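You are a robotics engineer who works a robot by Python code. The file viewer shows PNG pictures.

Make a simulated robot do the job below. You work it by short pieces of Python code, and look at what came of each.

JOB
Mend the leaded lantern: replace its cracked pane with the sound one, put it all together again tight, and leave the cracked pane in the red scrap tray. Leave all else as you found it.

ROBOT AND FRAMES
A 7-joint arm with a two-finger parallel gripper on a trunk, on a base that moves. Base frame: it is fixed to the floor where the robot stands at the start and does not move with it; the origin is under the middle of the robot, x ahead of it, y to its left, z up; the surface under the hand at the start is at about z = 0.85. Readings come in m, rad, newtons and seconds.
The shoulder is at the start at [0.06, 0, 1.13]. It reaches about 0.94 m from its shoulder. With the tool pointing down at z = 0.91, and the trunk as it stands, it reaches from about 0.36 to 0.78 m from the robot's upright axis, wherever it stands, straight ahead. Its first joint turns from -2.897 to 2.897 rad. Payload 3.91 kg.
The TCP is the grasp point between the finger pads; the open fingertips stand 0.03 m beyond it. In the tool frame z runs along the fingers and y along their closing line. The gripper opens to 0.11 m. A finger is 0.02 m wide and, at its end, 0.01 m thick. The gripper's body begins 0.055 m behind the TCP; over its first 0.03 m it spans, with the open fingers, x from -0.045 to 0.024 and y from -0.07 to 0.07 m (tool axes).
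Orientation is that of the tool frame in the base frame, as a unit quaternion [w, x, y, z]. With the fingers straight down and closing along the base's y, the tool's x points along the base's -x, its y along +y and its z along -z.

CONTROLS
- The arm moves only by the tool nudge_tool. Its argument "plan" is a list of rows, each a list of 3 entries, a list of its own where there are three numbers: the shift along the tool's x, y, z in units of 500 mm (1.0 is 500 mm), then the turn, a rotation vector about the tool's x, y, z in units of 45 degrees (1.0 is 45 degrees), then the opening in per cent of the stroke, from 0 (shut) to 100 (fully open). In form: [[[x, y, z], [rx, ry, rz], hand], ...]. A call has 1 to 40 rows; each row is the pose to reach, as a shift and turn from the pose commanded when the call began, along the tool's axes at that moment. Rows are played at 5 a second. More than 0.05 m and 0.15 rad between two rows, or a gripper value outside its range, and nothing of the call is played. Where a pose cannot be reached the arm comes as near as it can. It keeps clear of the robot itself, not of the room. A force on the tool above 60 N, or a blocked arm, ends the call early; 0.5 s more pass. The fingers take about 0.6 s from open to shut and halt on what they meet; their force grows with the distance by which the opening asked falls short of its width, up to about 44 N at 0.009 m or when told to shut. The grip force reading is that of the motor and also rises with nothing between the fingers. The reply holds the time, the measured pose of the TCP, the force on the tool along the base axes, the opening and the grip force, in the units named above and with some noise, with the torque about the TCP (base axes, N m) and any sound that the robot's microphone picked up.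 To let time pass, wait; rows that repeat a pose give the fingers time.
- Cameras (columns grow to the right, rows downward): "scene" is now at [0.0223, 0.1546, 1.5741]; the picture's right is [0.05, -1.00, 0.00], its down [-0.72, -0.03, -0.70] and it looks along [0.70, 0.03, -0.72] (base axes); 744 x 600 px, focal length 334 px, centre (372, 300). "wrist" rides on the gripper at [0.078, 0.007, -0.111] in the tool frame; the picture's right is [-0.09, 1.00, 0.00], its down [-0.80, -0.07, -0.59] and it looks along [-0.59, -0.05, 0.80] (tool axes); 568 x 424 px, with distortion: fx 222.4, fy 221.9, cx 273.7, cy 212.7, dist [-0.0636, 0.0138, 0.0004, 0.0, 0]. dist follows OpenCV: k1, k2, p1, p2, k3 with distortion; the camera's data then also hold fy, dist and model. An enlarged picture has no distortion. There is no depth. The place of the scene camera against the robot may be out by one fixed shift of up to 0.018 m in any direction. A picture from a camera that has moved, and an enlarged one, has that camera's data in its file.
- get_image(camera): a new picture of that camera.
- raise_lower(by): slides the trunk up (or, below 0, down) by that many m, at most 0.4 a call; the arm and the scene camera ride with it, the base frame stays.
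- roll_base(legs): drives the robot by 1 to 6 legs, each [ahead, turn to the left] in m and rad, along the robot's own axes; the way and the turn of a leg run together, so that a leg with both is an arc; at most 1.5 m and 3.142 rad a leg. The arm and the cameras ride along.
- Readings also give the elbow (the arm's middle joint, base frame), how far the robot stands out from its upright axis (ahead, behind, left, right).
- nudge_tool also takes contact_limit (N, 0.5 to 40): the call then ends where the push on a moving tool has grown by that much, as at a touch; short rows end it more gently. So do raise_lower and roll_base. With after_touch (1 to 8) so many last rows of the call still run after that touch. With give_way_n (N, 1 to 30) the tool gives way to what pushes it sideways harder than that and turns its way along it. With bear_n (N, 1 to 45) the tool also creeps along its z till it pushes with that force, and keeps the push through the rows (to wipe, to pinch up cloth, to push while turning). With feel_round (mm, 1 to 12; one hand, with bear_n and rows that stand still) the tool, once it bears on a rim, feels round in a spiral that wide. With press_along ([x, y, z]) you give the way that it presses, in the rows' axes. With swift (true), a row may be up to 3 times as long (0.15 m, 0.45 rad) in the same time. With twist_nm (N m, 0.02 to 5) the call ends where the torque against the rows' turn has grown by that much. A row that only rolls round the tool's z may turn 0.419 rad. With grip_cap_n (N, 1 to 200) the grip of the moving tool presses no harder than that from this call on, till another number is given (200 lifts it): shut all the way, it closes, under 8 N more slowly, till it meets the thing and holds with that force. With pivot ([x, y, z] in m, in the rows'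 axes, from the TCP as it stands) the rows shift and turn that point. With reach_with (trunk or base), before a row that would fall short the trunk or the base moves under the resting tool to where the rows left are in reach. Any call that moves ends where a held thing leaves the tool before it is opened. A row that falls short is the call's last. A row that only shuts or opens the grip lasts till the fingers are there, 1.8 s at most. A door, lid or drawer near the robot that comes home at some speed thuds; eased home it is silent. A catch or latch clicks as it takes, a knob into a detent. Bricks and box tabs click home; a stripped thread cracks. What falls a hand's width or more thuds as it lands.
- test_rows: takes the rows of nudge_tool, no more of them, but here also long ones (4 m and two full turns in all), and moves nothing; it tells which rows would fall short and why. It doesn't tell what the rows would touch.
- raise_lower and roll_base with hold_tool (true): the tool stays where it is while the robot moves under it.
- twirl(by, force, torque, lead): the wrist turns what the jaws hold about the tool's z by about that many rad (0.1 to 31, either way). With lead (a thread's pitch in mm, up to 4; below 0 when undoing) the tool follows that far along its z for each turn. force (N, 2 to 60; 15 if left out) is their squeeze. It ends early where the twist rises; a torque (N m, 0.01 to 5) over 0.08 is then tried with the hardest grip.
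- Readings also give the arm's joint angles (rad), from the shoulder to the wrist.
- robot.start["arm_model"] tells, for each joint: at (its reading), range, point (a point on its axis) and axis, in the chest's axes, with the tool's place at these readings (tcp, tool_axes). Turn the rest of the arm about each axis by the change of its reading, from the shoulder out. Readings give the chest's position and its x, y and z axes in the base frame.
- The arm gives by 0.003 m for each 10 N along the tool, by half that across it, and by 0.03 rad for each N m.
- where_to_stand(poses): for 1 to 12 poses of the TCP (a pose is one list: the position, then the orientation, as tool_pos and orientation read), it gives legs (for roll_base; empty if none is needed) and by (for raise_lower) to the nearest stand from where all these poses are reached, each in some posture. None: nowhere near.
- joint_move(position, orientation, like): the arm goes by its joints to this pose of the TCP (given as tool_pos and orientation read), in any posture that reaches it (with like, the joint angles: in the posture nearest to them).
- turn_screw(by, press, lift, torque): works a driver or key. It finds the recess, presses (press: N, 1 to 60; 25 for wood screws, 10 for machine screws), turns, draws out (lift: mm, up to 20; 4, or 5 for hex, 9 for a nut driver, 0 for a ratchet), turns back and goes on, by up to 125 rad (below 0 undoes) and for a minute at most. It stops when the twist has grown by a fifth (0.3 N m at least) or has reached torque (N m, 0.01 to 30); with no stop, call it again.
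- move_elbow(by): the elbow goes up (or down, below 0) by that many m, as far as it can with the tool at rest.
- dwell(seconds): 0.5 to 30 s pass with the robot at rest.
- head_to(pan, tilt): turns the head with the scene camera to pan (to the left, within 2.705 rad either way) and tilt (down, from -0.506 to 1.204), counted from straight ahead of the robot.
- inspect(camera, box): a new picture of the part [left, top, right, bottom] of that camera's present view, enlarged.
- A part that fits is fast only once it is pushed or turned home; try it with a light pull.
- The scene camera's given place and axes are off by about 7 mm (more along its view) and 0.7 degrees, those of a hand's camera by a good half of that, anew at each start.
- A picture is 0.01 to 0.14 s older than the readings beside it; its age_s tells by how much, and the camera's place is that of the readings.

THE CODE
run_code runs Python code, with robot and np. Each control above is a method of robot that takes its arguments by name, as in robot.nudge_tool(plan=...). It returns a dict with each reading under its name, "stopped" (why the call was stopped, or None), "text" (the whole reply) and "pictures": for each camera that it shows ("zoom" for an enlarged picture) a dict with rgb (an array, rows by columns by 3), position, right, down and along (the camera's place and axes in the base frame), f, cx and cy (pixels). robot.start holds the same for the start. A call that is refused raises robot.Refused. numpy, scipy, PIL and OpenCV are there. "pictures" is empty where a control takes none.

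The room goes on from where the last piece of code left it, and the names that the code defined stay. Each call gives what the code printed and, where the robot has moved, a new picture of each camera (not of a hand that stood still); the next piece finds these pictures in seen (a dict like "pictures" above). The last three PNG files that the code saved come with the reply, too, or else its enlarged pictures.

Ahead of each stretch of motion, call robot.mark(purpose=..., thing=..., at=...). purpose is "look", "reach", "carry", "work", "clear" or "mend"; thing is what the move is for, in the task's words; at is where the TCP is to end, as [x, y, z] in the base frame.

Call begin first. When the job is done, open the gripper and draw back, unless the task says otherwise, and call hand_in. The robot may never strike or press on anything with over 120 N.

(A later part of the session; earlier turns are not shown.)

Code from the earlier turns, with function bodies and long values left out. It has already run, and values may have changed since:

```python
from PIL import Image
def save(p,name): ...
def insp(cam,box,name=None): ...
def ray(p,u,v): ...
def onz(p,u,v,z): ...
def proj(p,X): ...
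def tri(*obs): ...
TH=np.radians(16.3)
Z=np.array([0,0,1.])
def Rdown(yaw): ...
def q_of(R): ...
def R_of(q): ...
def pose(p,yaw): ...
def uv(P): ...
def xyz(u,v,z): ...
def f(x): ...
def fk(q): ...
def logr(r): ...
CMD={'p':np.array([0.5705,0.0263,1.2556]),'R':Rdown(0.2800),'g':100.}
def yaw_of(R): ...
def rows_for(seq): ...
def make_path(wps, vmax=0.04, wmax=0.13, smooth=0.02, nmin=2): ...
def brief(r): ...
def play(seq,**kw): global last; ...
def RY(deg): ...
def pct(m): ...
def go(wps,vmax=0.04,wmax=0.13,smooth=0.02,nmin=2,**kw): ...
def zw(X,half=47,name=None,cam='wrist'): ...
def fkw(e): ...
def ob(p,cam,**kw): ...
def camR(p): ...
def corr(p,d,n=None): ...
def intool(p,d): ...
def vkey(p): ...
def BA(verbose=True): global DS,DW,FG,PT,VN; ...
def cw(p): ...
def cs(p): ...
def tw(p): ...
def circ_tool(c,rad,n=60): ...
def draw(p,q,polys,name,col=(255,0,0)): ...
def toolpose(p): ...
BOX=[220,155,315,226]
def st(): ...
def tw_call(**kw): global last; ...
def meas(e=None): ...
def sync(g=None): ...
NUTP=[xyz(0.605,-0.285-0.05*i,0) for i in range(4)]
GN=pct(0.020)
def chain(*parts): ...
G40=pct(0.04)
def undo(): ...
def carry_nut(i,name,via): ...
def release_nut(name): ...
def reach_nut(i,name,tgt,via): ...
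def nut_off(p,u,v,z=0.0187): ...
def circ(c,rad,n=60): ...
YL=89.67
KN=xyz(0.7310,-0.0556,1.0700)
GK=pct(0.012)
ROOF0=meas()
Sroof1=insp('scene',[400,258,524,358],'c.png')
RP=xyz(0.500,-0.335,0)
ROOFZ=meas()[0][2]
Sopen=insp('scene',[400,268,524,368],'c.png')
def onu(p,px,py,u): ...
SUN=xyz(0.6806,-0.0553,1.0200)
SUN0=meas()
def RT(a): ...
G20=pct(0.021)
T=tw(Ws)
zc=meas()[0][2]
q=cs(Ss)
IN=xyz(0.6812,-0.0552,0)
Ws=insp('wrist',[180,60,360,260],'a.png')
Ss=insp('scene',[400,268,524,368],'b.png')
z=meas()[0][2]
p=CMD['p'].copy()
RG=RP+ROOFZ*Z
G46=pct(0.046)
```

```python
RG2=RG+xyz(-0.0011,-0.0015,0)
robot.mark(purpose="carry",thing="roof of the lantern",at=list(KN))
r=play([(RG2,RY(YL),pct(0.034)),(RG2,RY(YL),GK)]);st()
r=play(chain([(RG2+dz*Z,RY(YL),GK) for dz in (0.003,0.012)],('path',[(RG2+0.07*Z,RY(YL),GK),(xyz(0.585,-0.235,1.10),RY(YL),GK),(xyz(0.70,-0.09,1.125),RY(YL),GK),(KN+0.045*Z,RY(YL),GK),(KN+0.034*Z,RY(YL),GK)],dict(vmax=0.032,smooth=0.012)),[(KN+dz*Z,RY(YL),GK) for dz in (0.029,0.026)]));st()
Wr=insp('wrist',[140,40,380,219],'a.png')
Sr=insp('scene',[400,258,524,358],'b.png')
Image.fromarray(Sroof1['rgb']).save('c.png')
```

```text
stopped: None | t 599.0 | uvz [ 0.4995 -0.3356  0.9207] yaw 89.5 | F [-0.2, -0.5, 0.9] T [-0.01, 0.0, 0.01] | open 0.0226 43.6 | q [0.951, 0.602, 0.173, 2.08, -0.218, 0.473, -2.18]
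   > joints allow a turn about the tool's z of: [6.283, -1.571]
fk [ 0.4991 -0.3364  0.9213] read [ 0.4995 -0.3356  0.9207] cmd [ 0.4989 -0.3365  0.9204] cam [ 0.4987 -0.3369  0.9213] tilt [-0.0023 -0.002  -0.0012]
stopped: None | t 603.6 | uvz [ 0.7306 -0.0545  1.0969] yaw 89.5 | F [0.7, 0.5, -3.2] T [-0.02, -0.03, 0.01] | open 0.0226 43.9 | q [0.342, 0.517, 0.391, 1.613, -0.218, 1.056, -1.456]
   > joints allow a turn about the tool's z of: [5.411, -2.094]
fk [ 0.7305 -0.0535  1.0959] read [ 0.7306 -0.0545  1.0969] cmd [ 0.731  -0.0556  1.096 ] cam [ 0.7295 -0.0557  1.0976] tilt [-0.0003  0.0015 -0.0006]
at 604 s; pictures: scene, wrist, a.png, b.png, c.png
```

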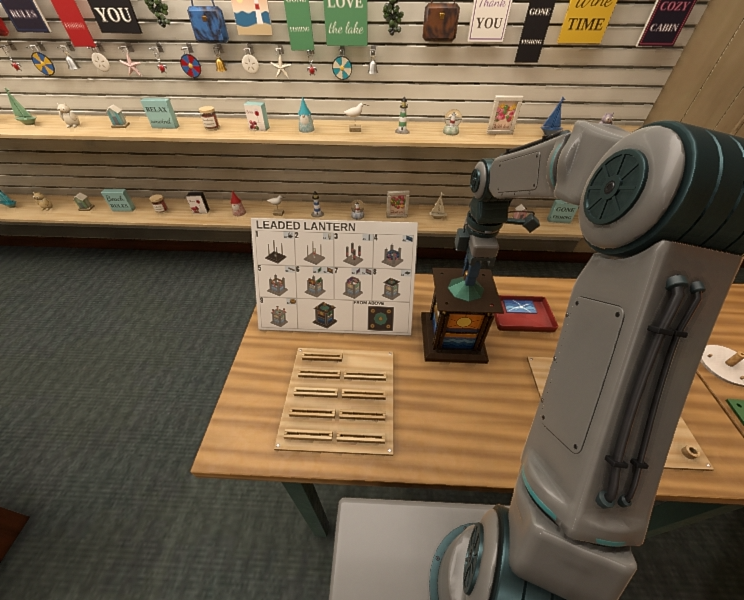

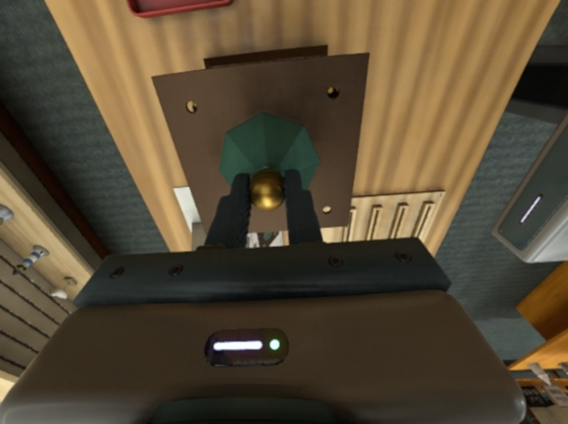

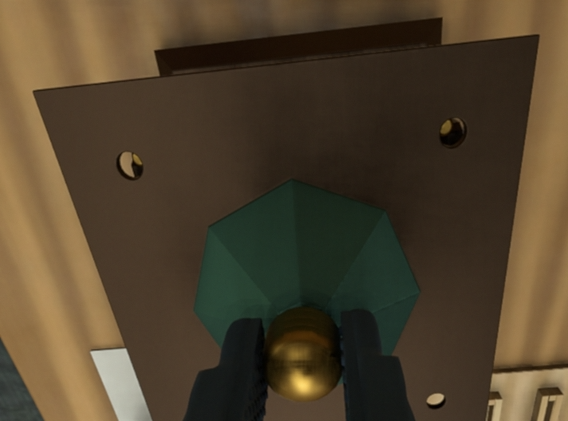

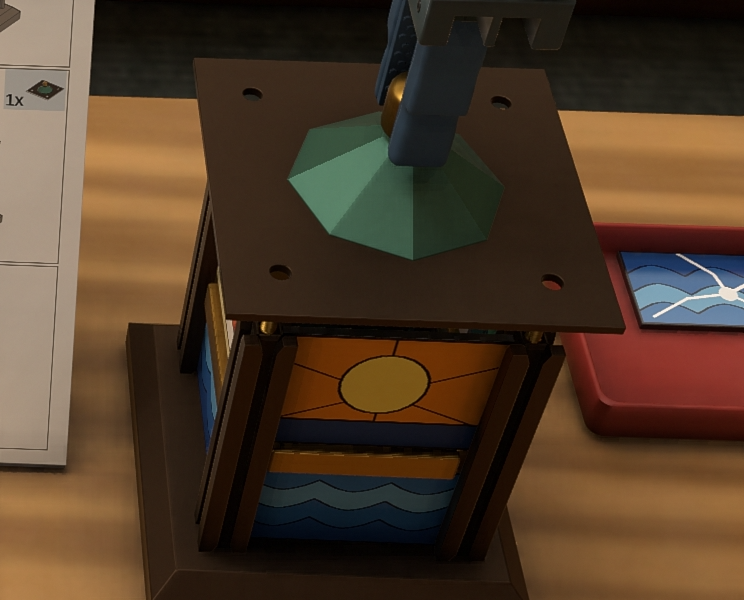

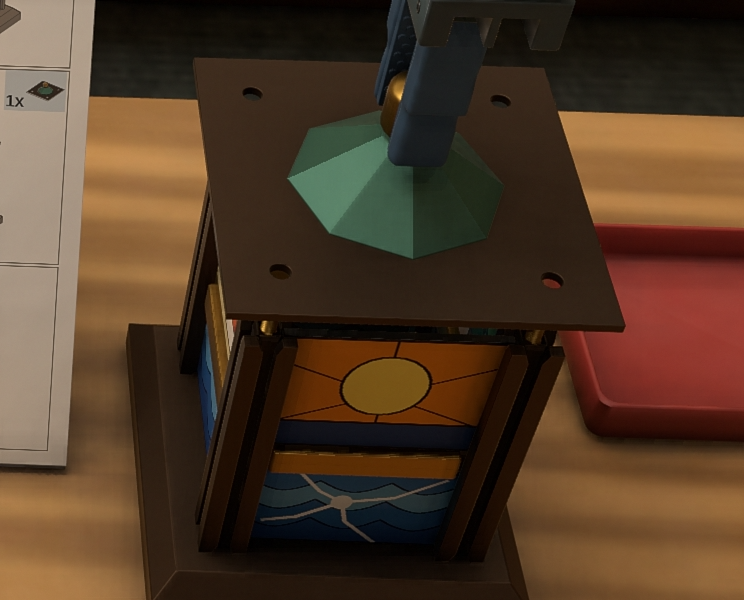

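```python
robot.mark(purpose="work",thing="roof of the lantern",at=list(KN))
K2=KN+xyz(0.0002,0,0)
r=play([(K2+dz*Z,RY(YL),GK) for dz in (0.023,0.020,0.0175,0.015,0.012,0.008,0.004,0.0015,-0.0005,-0.0025,-0.0045)],contact_limit=5);st()
Wr=insp('wrist',[140,40,380,219],'a.png')
Sr=insp('scene',[400,268,524,368],'b.png');print(uv(ROOF0[0]))
```

```text
stopped: stopped in row 11: the force on the tool changed by as much as was asked; the commanded pose now lies on the row's line, as far along as the tool got | t 606.4 | uvz [ 0.7315 -0.0553  1.0707] yaw 89.5 | F [0.6, 1.0, -2.7] T [0.04, -0.01, -0.01] | open 0.0226 43.9 | q [0.335, 0.548, 0.38, 1.639, -0.234, 0.998, -1.445]
   > joints allow a turn about the tool's z of: [5.411, -2.094]
   > stopped in row 11: the force on the tool changed by as much as was asked; the commanded pose now lies on the row's line, as far along as the tool got
fk [ 0.7317 -0.0545  1.071 ] read [ 0.7315 -0.0553  1.0707] cmd [ 0.7315 -0.0553  1.0707] cam [ 0.7313 -0.054   1.0721] tilt [-0.0012 -0.0017  0.0013]
[ 0.7308 -0.0555  1.0699]
at 606 s; pictures: scene, wrist, a.png, b.png
```

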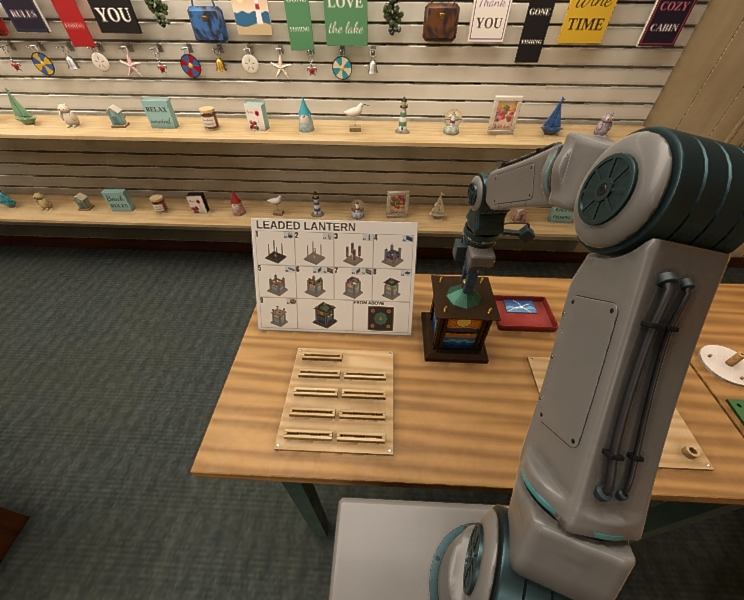

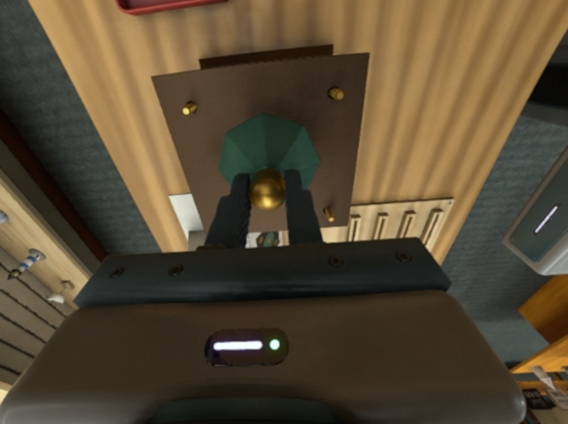

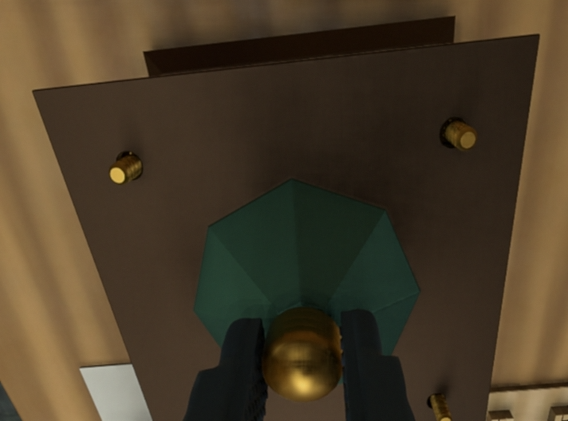

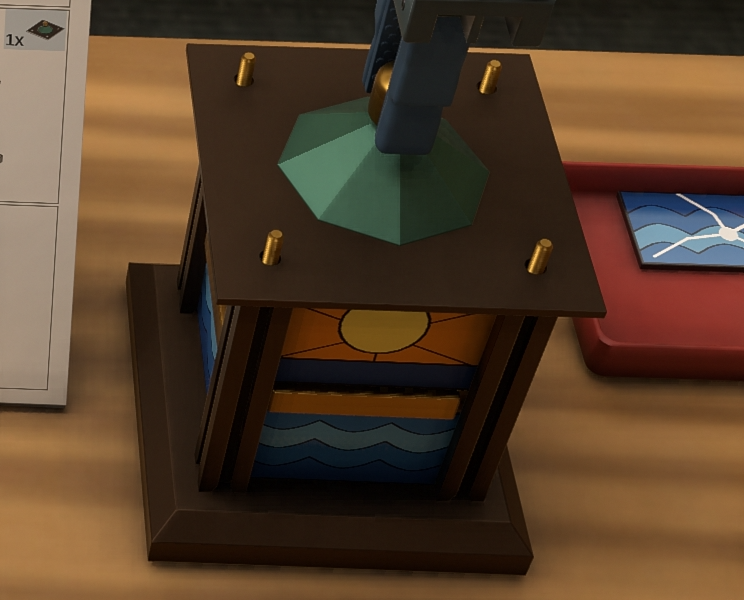

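```python
z=meas()[0][2];CMD['p']=K2.copy();CMD['p'][2]=z;CMD['R']=RY(YL);p=CMD['p'].copy()
G42=pct(0.042)
robot.mark(purpose="clear",thing="roof of the lantern",at=list(p+0.035*Z))
r=play([(p,RY(YL),G42),(p+0.004*Z,RY(YL),G42),(p+0.016*Z,RY(YL),G42),(p+0.035*Z,RY(YL),G42)])
NG=[NUTP[0]+xyz(0.0002,-0.0015,0.8918),NUTP[1]+xyz(0.0003,-0.0005,0.8918),NUTP[2]+xyz(-0.0005,-0.0004,0.8918),NUTP[3]+xyz(-0.0018,-0.0003,0.8915)]
def to_nut(i,name,via):
    g=NG[i]
    robot.mark(purpose="reach",thing=name,at=list(g))
    r=play(chain(('path',[(p_,RY(y),G42) for p_,y in via]+[(g+0.055*Z,RY(90),G42),(g+0.03*Z,RY(90),G42)],dict(smooth=0.012,vmax=0.035)),[(g+dz*Z,RY(90),G42) for dz in (0.023,0.015,0.008,0.003,0)]));st()
    Wn=insp('wrist',BOX)
    draw(Wn,tw(Wn),[circ_tool([0,0,0.0187],0.0125),np.array([[0,0,0.0187]])],'c.png')
    return Wn
Wn=to_nut(0,"near right nut of the lantern",[(xyz(0.725,-0.07,1.13),90),(xyz(0.645,-0.22,1.08),90),(xyz(0.607,-0.283,0.99),90)])
Sr=insp('scene',[400,268,524,368],'b.png')
```

```text
stopped: None | t 608.5 | uvz [ 0.7304 -0.0531  1.1027] yaw 89.5 | F [0.1, 0.0, 0.4] T [0.01, 0.01, -0.02] | open 0.0419 0.1 | q [0.342, 0.508, 0.391, 1.604, -0.215, 1.072, -1.457]
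   > joints allow a turn about the tool's z of: [5.411, -2.094]
stopped: None | t 612.5 | uvz [ 0.6045 -0.2858  0.8908] yaw 90.1 | F [-1.4, -0.6, -0.5] T [-0.01, 0.02, -0.03] | open 0.0419 0.1 | q [0.744, 0.75, 0.215, 1.902, -0.297, 0.52, -1.899]
   > joints allow a turn about the tool's z of: [6.109, -1.745]
fk [ 0.6048 -0.2853  0.8907] read [ 0.6045 -0.2858  0.8908] cmd [ 0.6052 -0.2865  0.8918] cam [ 0.6045 -0.2853  0.8915] tilt [ 0.0001 -0.0001 -0.0002]
at 613 s; pictures: scene, wrist, c.png, b.png
```

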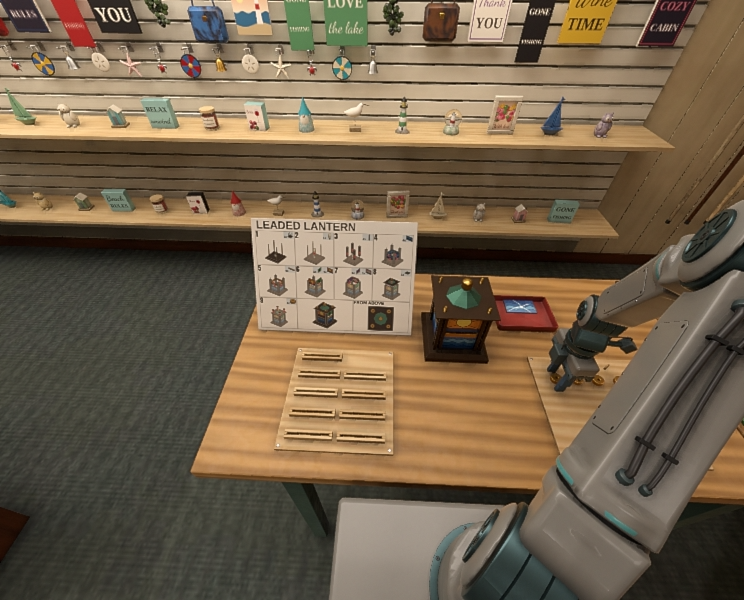

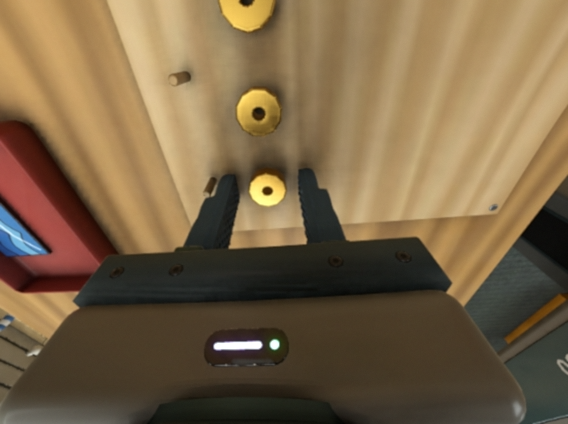

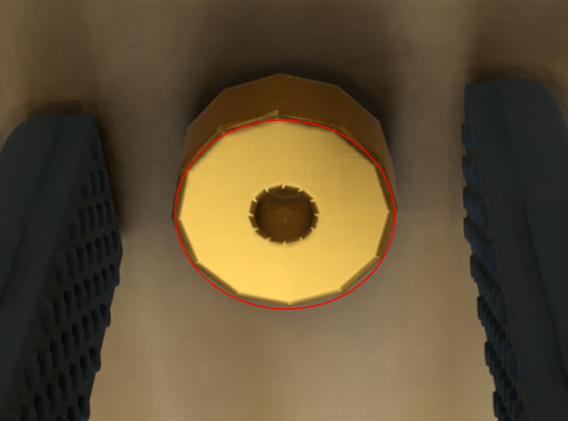

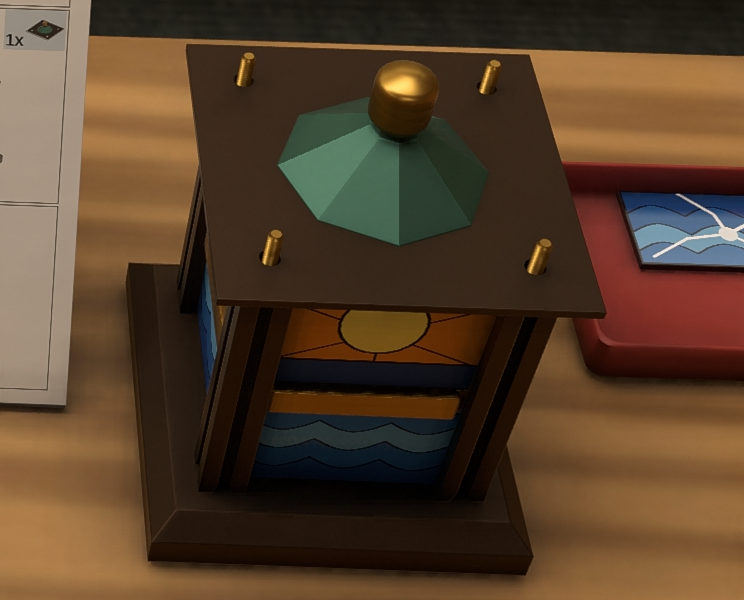

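```python
RODS={'NR':xyz(0.6806,-0.1052,0),'NL':xyz(0.6811,-0.0056,0),'FR':xyz(0.7808,-0.1059,0),'FL':xyz(0.7811,-0.0060,0)}
def bring_nut(i,k,name,via,trim=(0,0)):
    g=NG[i]+RY(90).apply([trim[0],trim[1],0]);t=RODS[k]
    robot.mark(purpose="carry",thing=name,at=list(t+1.05*Z))
    r=play([(g,RY(90),GN)] if not any(trim) else [(g,RY(90),pct(0.034)),(g,RY(90),GN)]);st()
    r=play(chain([(g+dz*Z,RY(90),GN) for dz in (0.003,0.012)],('path',[(g+0.07*Z,RY(90),GN)]+[(p_,RY(90),GN) for p_ in via]+[(t+1.095*Z,RY(90),GN),(t+1.079*Z,RY(90),GN)],dict(vmax=0.035,smooth=0.012)),[(t+z*Z,RY(90),GN) for z in (1.074,1.071)]));st()
    a=insp('wrist',[220,135,315,206],'a.png');b=zw(t+1.035*Z,31,'b.png','scene');c=insp('wrist',[100,60,400,284],'c.png')
    return a,b,c
Ha,Hb,Hc=bring_nut(0,'NR',"near right nut of the lantern",[xyz(0.63,-0.22,1.07),xyz(0.672,-0.125,1.105)])
```

```text
stopped: None | t 613.1 | uvz [ 0.6043 -0.2859  0.8906] yaw 90.1 | F [0.2, -0.4, 0.1] T [0.02, 0.01, 0.02] | open 0.0251 22.2 | q [0.744, 0.75, 0.215, 1.902, -0.298, 0.52, -1.899]
   > mean force: [-0.22, 0.02, 0.08]
   > joints allow a turn about the tool's z of: [6.109, -1.745]
fk [ 0.6047 -0.2855  0.8907] read [ 0.6043 -0.2859  0.8906] cmd [ 0.6052 -0.2865  0.8918] cam [ 0.6044 -0.2854  0.8913] tilt [-0.0004 -0.0001  0.0005]
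stopped: None | t 616.6 | uvz [ 0.6807 -0.1043  1.0684] yaw 90.1 | F [-0.8, -0.2, -0.9] T [0.01, 0.01, 0.0] | open 0.0251 21.6 | q [0.469, 0.449, 0.382, 1.81, -0.206, 0.922, -1.569]
   > joints allow a turn about the tool's z of: [5.585, -2.094]
fk [ 0.6809 -0.1047  1.0685] read [ 0.6807 -0.1043  1.0684] cmd [ 0.6806 -0.1052  1.071 ] cam [ 0.6809 -0.1049  1.0694] tilt [-0.0013  0.0003 -0.0004]
at 617 s; pictures: scene, wrist, a.png, b.png, c.png
```

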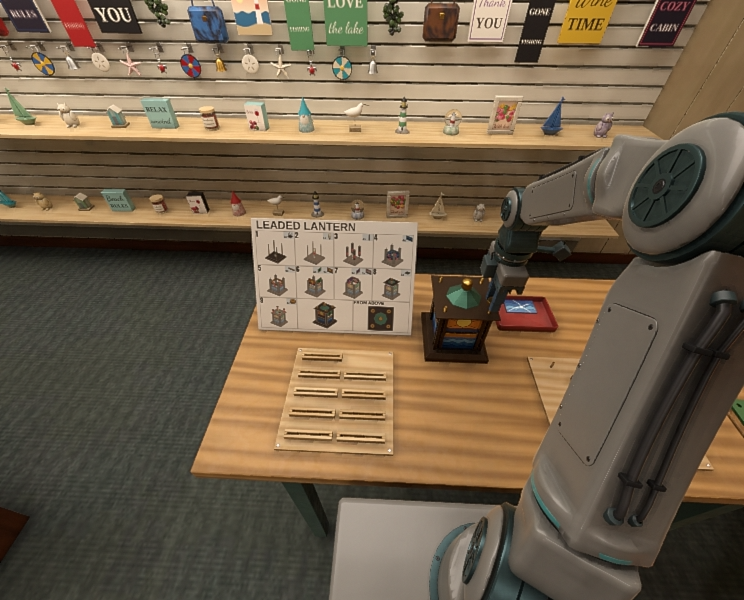

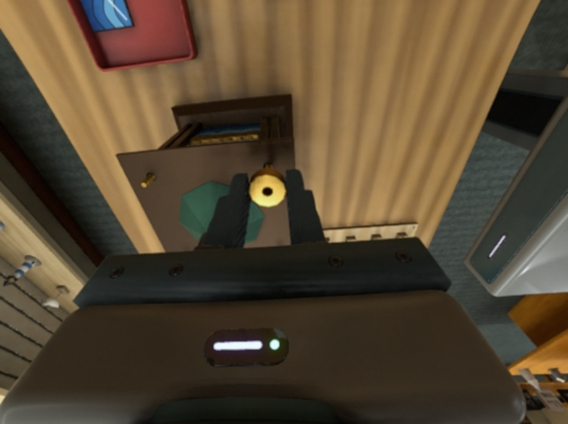

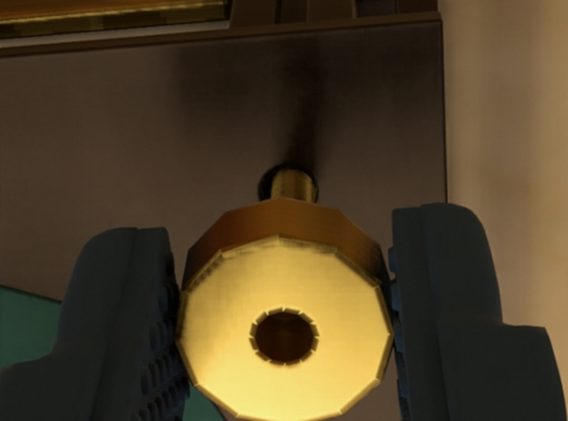

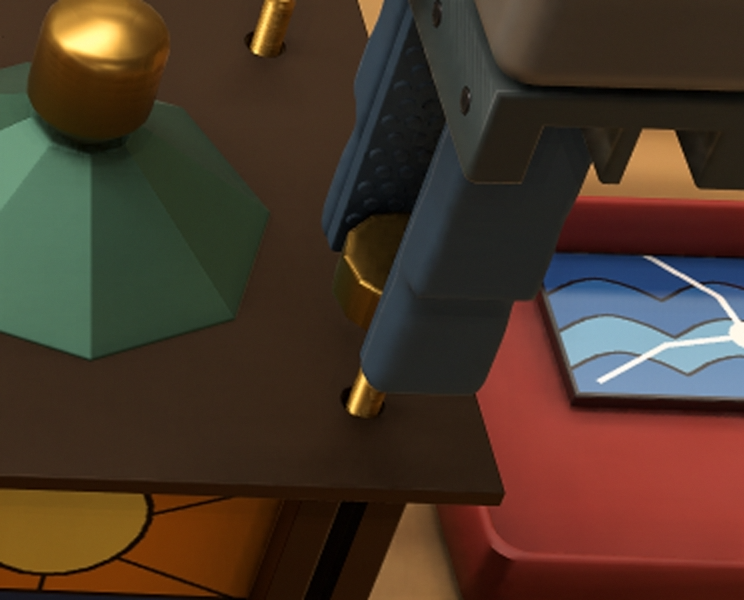

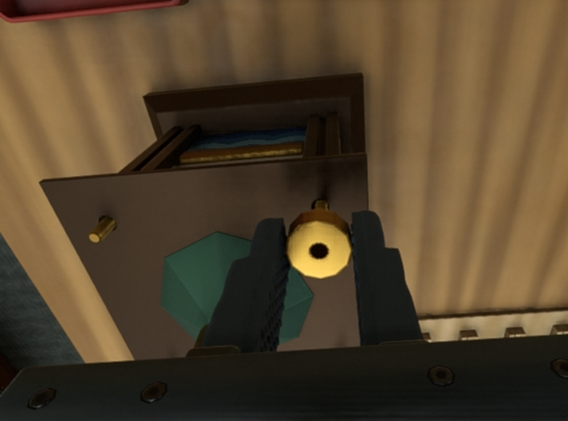

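```python
zc=meas()[0][2];T=tw(Ha);zr=zc-1.0123
print('nut',onz(T,284,336,0.0180),'hole',onz(T,288,188,zr),'rod edge',onz(T,294,168,zr),'rod sides',onz(T,272,192,zr-0.001),onz(T,317,190,zr-0.001))
print('FR tip',onz(tw(Hc),95,238,zc-1.0263))
draw(Ha,T,[circ_tool([0,0,zr],0.003),circ_tool([0,0,zr],0.004),circ_tool([0,0,0.018],0.0125),circ_tool([0,0,0.018],0.004)],'a.png')
```

```text
nut [ 0.0006 -0.      0.018 ] hole [ 0.0011 -0.0004  0.0565] rod edge [0.004  0.0008 0.0565] rod sides [ 0.0012 -0.0025  0.0555] [0.001  0.0036 0.0555]
FR tip [ 0.0012 -0.0989  0.0425]
at 617 s; pictures: a.png
```

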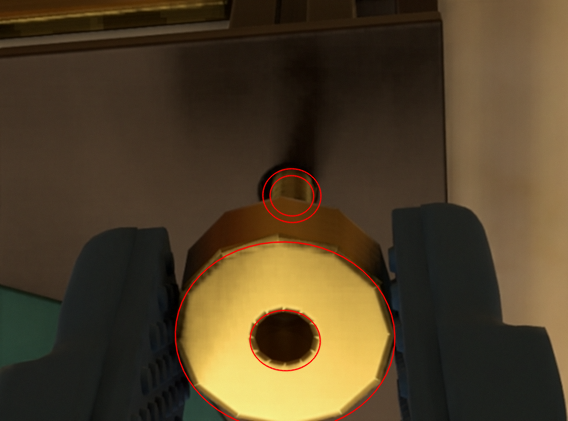

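```python
def seat_nut(k,name,off):
    t=CMD['p']+CMD['R'].apply([off[0],off[1],0]);t[2]=0
    robot.mark(purpose="work",thing=name,at=list(t+1.045*Z))
    r=play([(t+z*Z,RY(90),GN) for z in (1.067,1.063,1.060,1.057,1.054,1.0515,1.049,1.047,1.045,1.043)],contact_limit=4);st()
    Wn=insp('wrist',BOX,'a.png');zw(t+1.025*Z,40,'b.png','scene')
    return r
r=seat_nut('NR',"near right nut of the lantern",(0.0004,0.0005))
```

```text
stopped: stopped in row 8: the force on the tool changed by as much as was asked; the commanded pose now lies on the row's line, as far along as the tool got | t 618.7 | uvz [ 0.6787 -0.1056  1.0484] yaw 90.1 | F [2.4, 0.3, 0.5] T [0.0, -0.07, 0.01] | open 0.0251 21.9 | q [0.464, 0.475, 0.374, 1.836, -0.222, 0.869, -1.559]
   > joints allow a turn about the tool's z of: [5.585, -2.094]
   > stopped in row 8: the force on the tool changed by as much as was asked; the commanded pose now lies on the row's line, as far along as the tool got
fk [ 0.6801 -0.1051  1.048 ] read [ 0.6787 -0.1056  1.0484] cmd [ 0.6787 -0.1056  1.0484] cam [ 0.6808 -0.105   1.0503] tilt [ 0.0001  0.0022 -0.0003]
at 619 s; pictures: scene, wrist, a.png, b.png
```

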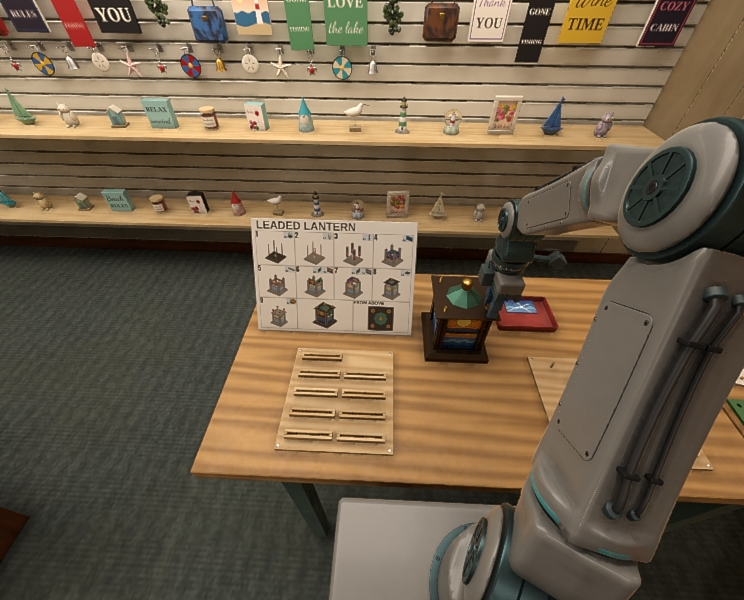

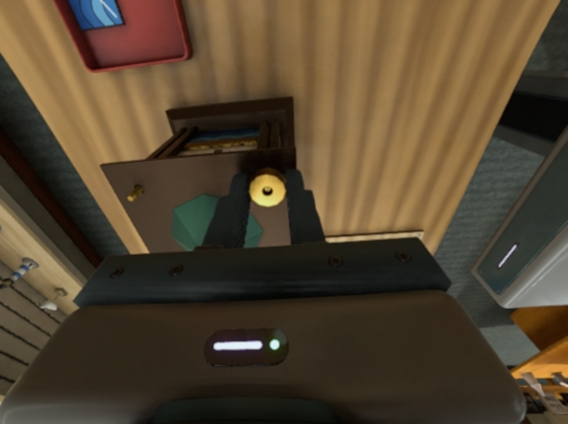

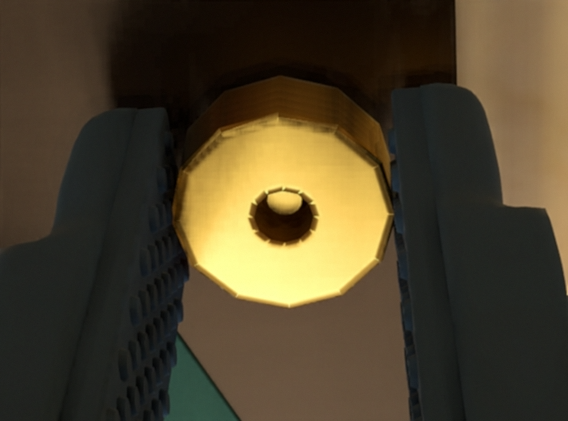

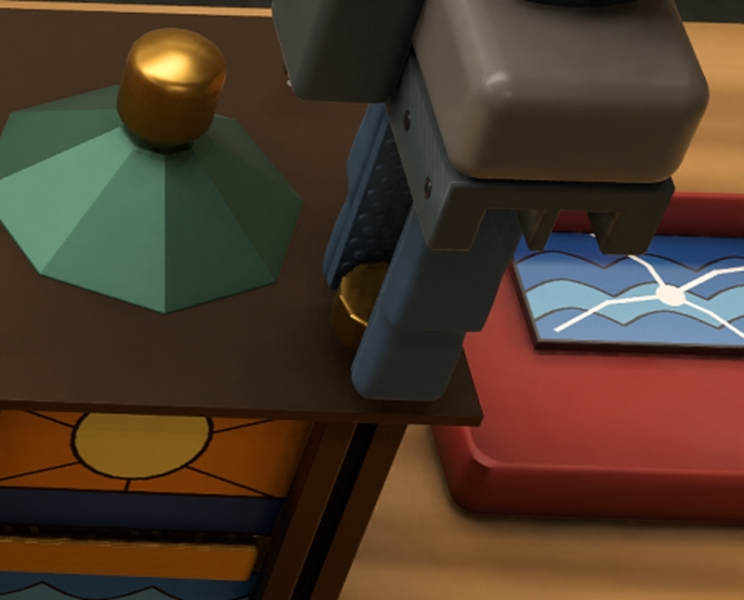

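```python
r=tw_call(by=31,force=15,torque=0.35,lead=1.0)
Wn=insp('wrist',BOX,'a.png');Sn=insp('scene',[400,268,524,368],'b.png')
```

```text
stopped: None | t 678.8 | uvz [ 0.6804 -0.1055  1.0464] yaw 149.2 | F [0.6, 0.4, -0.4] T [-0.02, 0.02, 0.0] | open 0.0393 0.0 | q [-0.497, 0.637, -0.911, 1.834, 0.607, 0.977, 2.998]
   > mean force: [-0.13, -0.01, 0.08]
   > fingers rolled: 20.944
   > strokes: 7
fk [ 0.6799 -0.1077  1.0445] tilt [-0.001   0.0033 -1.    ]
at 679 s; pictures: scene, wrist, a.png, b.png
```

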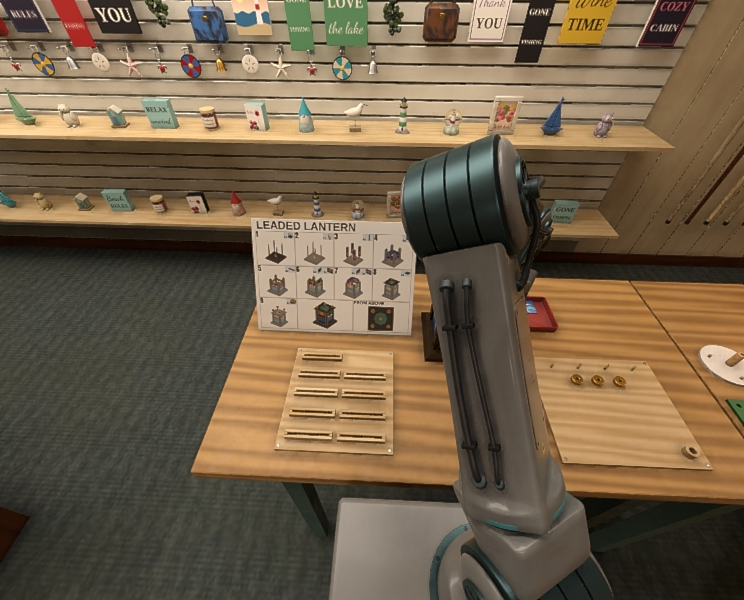

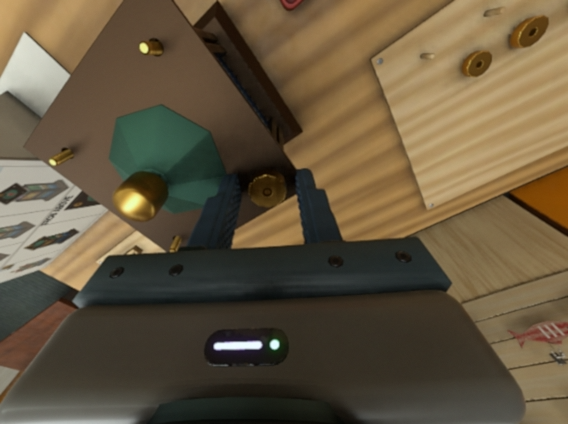

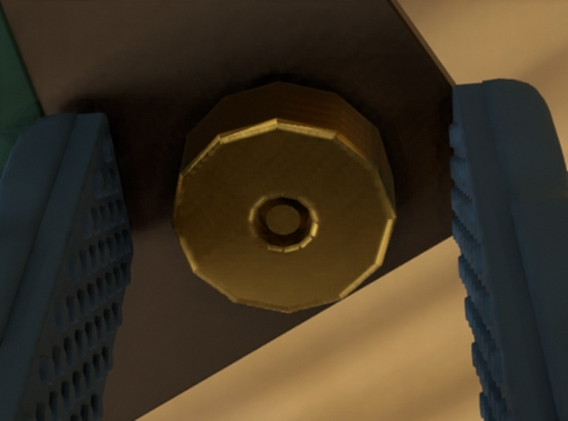

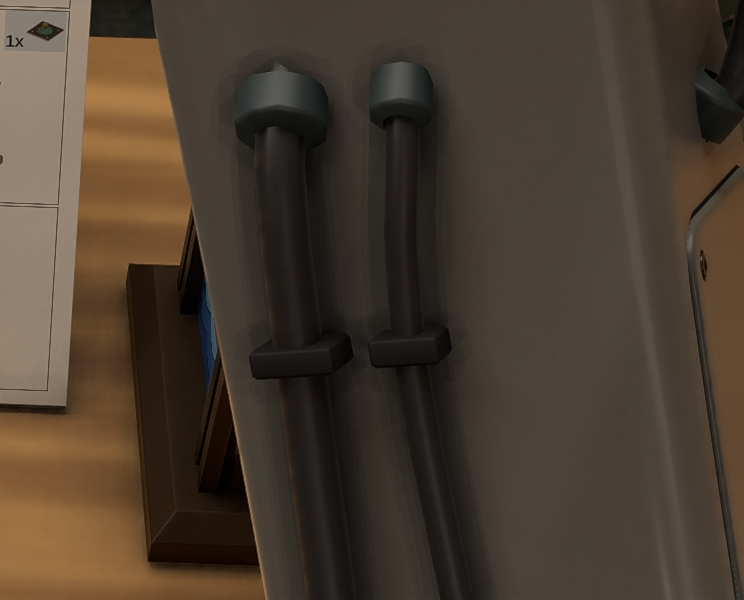

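```python
r=tw_call(by=12,force=15,torque=0.35,lead=1.0)
print(r['text'])
Wn=insp('wrist',BOX,'a.png')
```

```text
stopped: it turns too hard, or the strokes slip, at about 0.32 N m | t 742.9 | uvz [ 0.6787 -0.1064  1.0431] yaw -131.8 | F [0.6, -0.4, 0.1] T [0.01, -0.01, -0.03] | open 0.0397 0.0 | q [-0.255, 0.518, -0.559, 1.836, 0.354, 0.888, 1.824]
   > mean force: [-0.08, 0.17, -0.03]
   > fingers rolled: 10.297
   > strokes: 7
   > stopped: it turns too hard, or the strokes slip, at about 0.32 N m
fk [ 0.6795 -0.1079  1.0438] tilt [-0.0013  0.0066 -1.    ]
clock: 742.9
tool_pos: [0.6813, 0.0884, 1.0431]
orientation: [-0.004, 0.846, 0.534, 0.001]
ft_force: [0.6, -0.4, 0.1]
mean force: [-0.08, 0.17, -0.03]
ft_torque: [0.01, -0.01, -0.03]
opening: 0.0397
gripper_force: 0.0
joint angles: [-0.255, 0.518, -0.559, 1.836, 0.354, 0.888, 1.824]
elbow: [0.3905, 0.1295, 1.4456]
trunk travel left (down, up): [-0.574, 0.036]
robot x, y, heading: [0.14, 0.0214, 0.282]
stands out: [0.624, 0.25, 0.258, 0.258]
chest position: [0.1384, 0.0173, 1.1284]
chest axes: [[0.9605, 0.2783, -0.0001], [-0.2783, 0.9605, -0.0001], [0.0, 0.0001, 1.0]]
head pan, tilt: [0.047, 0.799]
fingers rolled: 10.297
strokes: 7
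stopped: it turns too hard, or the strokes slip, at about 0.32 N m
at 743 s; pictures: scene, wrist, a.png
```

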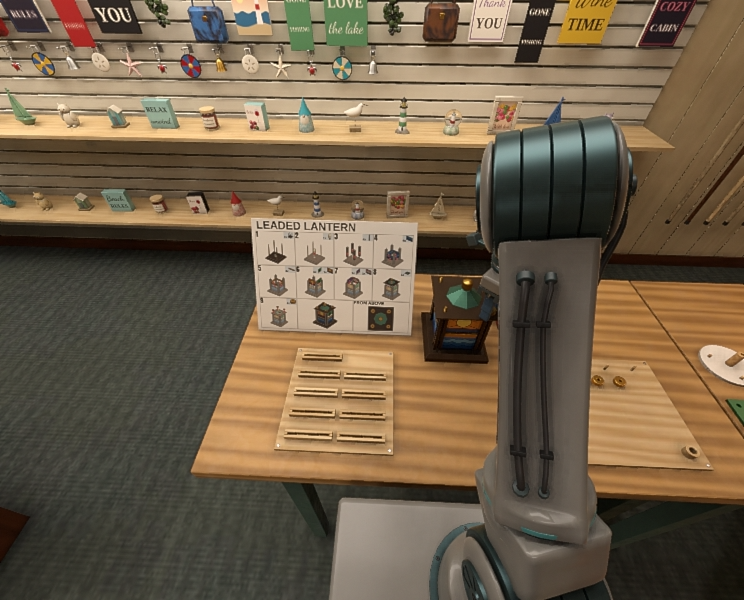

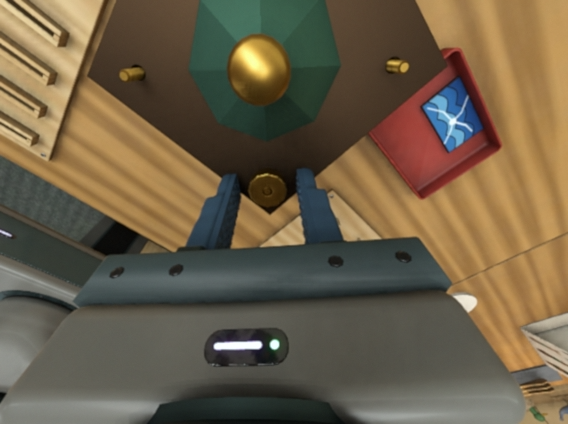

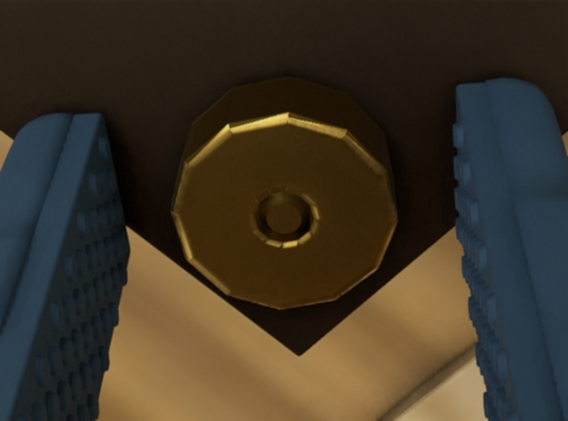

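```python
def leave_nut(name,dyaw=45):
    sync(G40);p=CMD['p'].copy();R0=CMD['R'];y0=np.degrees(yaw_of(R0)-TH);y0=(y0+270)%360-270
    robot.mark(purpose="clear",thing=name,at=list(p+0.06*Z))
    r=play(chain([(p+0.004*Z,R0,G40),(p+0.014*Z,R0,G40)],('path',[(p+0.06*Z,RY(y0+dyaw),G42)])))
    return y0+dyaw
y=leave_nut("near right nut of the lantern");print(y)
Wn=to_nut(3,"far left nut of the lantern",[(xyz(0.655,-0.20,1.10),y+55),(xyz(0.62,-0.35,1.05),y+120),(xyz(0.605,-0.43,0.99),85)])
Sr=insp('scene',[400,268,524,368],'b.png')
```

```text
sync [ 0.6796 -0.1069  1.0436] [-0.0019  0.0067 -1.    ]
stopped: None | t 745.4 | uvz [ 0.6784 -0.107   1.1028] yaw -86.8 | F [-1.5, 0.8, 0.8] T [-0.01, -0.02, -0.03] | open 0.0412 0.1 | q [-0.155, 0.405, -0.421, 1.773, 0.195, 1.005, 1.171]
   > joints allow a turn about the tool's z of: [2.618, -5.236]
-86.70382411016871
stopped: None | t 752.1 | uvz [ 0.6032 -0.4355  0.8899] yaw 90.0 | F [0.6, 0.5, 0.5] T [-0.03, -0.01, 0.0] | open 0.0412 0.1 | q [0.899, 0.909, 0.159, 1.522, -0.192, 0.73, -2.229]
   > joints allow a turn about the tool's z of: [6.109, -1.222]
fk [ 0.6026 -0.4369  0.8903] read [ 0.6032 -0.4355  0.8899] cmd [ 0.6032 -0.4353  0.8915] cam [ 0.6035 -0.4346  0.8908] tilt [ 0.0001  0.0048 -0.0007]
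at 752 s; pictures: scene, wrist, c.png, b.png
```

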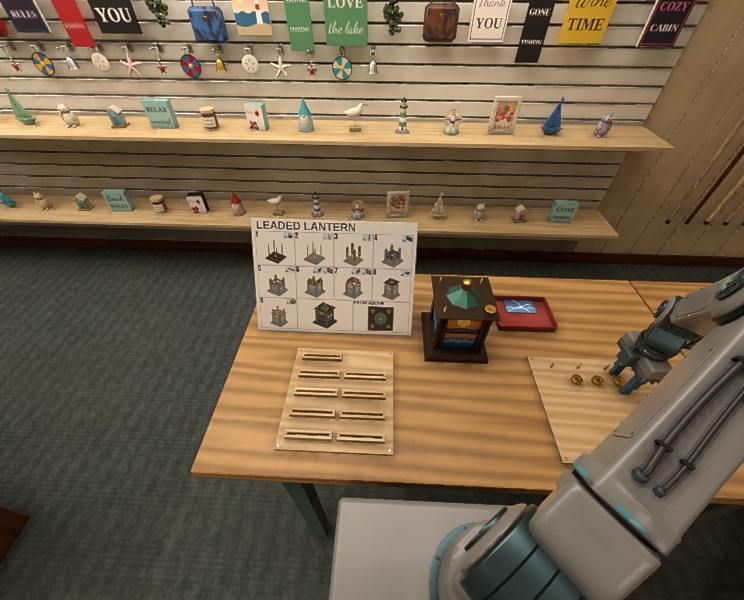

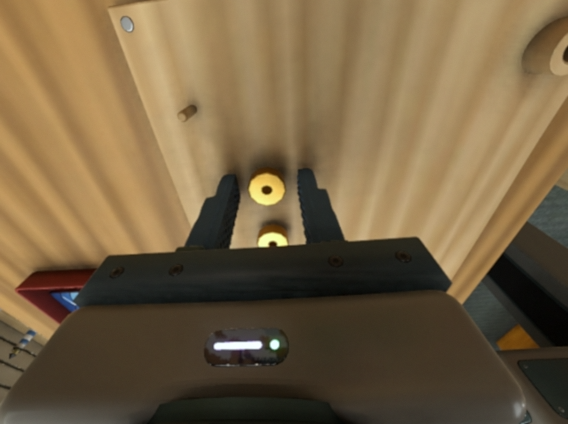

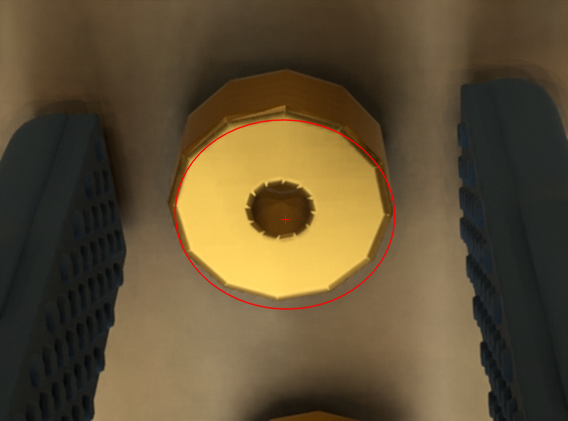

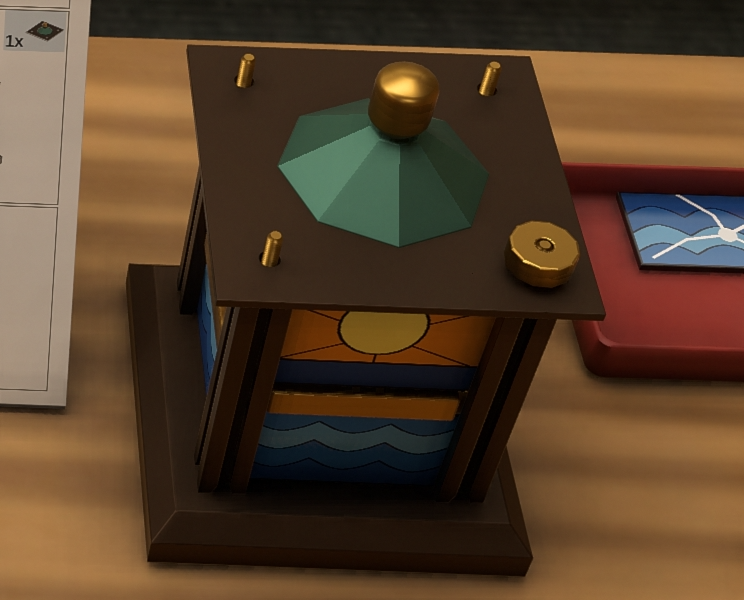

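```python
Ha,Hb,Hc=bring_nut(3,'FL',"far left nut of the lantern",[xyz(0.68,-0.30,1.08),xyz(0.772,-0.13,1.125),xyz(0.781,-0.025,1.12)],trim=(0.0013,-0.0003))
zc=meas()[0][2];T=tw(Ha);zr=zc-1.0123
draw(Ha,T,[circ_tool([0,0,zr],0.003),circ_tool([0,0,0.018],0.004)],'b.png')
```

```text
stopped: None | t 752.8 | uvz [ 0.6027 -0.436   0.8905] yaw 90.0 | F [0.1, 0.1, -0.1] T [0.0, -0.04, 0.0] | open 0.0248 20.4 | q [0.901, 0.911, 0.159, 1.518, -0.192, 0.731, -2.231]
   > joints allow a turn about the tool's z of: [6.109, -1.222]
fk [ 0.6024 -0.4385  0.8902] read [ 0.6027 -0.436   0.8905] cmd [ 0.6035 -0.4366  0.8915] cam [ 0.603  -0.4377  0.8913] tilt [-0.0003  0.0039 -0.0013]
stopped: None | t 757.8 | uvz [ 0.7804 -0.0056  1.0706] yaw 90.0 | F [0.0, 0.5, 0.7] T [0.0, 0.04, -0.01] | open 0.0248 21.0 | q [0.143, 0.654, 0.265, 1.429, -0.18, 1.086, -1.417]
   > joints allow a turn about the tool's z of: [5.236, -2.094]
fk [ 0.7797 -0.0056  1.0725] read [ 0.7804 -0.0056  1.0706] cmd [ 0.7811 -0.006   1.071 ] cam [ 0.7807 -0.0049  1.0709] tilt [-0.0004  0.0039 -0.002 ]
at 758 s; pictures: scene, wrist, a.png, c.png, b.png
```

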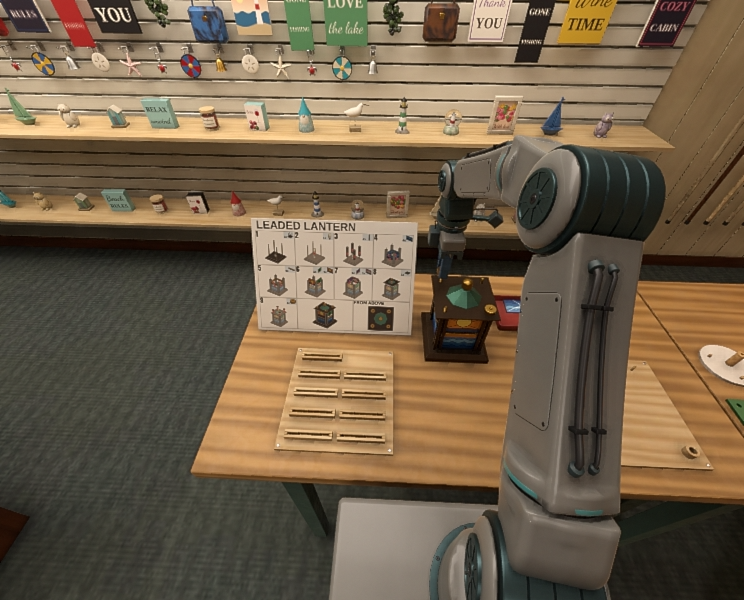

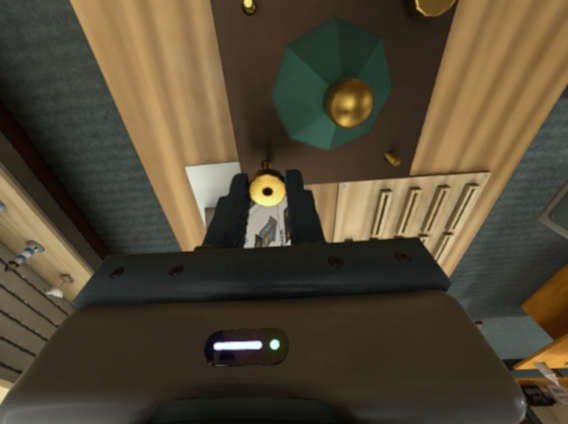

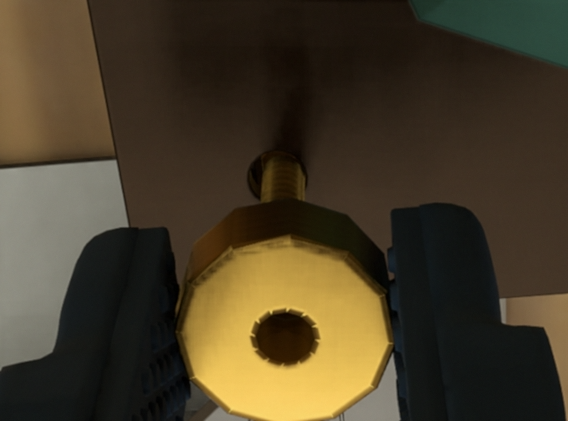

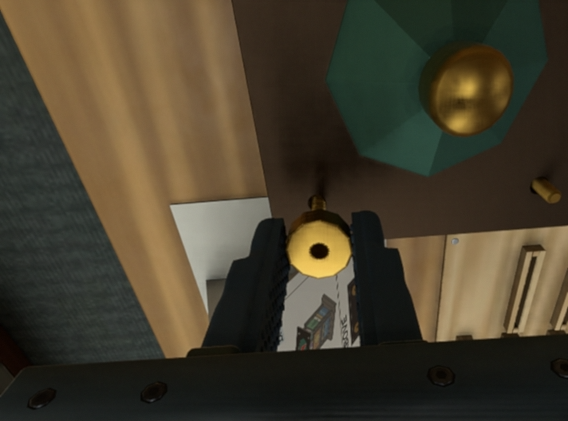

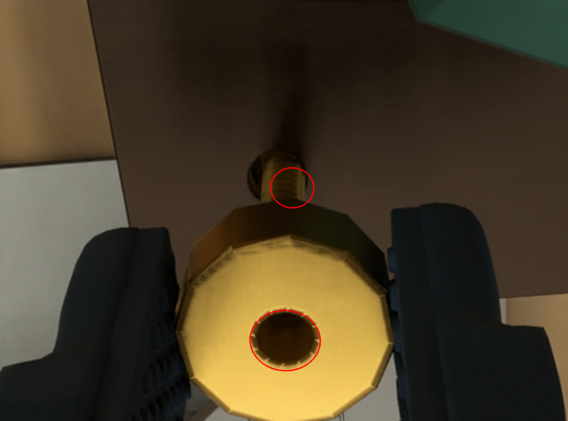

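```python
print('zc',zc,'nut',onz(T,285,337,0.0180),'hole',onz(T,278,176,zr),'rod sides',onz(T,261,178,zr-0.001),onz(T,306,176,zr-0.001))
print('NL tip',onz(tw(Hc),554,197,zc-1.0263))
Hd=insp('wrist',[205,0,300,71],'a.png')
```

```text
zc 1.0713492516505037 nut [0.0005 0.0001 0.018 ] hole [ 0.0019 -0.0017  0.059 ] rod sides [ 0.0022 -0.004   0.058 ] [0.002  0.0022 0.058 ]
NL tip [0.0017 0.0974 0.045 ]
at 758 s; pictures: a.png
```

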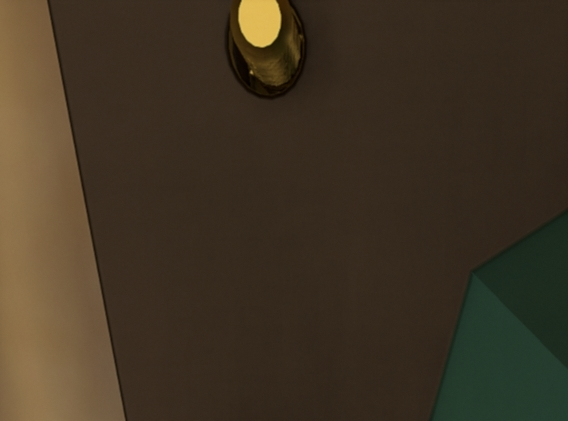

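```python
r=seat_nut('FL',"far left nut of the lantern",(0.0013,-0.0008))
```

```text
stopped: stopped in row 6: the force on the tool changed by as much as was asked; the commanded pose now lies on the row's line, as far along as the tool got | t 759.4 | uvz [ 0.7838 -0.0055  1.0586] yaw 90.0 | F [-0.3, -0.9, 1.0] T [0.04, 0.0, 0.0] | open 0.0248 20.7 | q [0.143, 0.675, 0.264, 1.429, -0.185, 1.065, -1.415]
   > joints allow a turn about the tool's z of: [5.236, -2.094]
   > stopped in row 6: the force on the tool changed by as much as was asked; the commanded pose now lies on the row's line, as far along as the tool got
fk [ 0.7826 -0.0062  1.0605] read [ 0.7838 -0.0055  1.0586] cmd [ 0.7838 -0.0055  1.0586] cam [ 0.783  -0.006   1.0593] tilt [ 0.0014  0.0007 -0.0017]
at 759 s; pictures: scene, wrist, a.png, b.png
```

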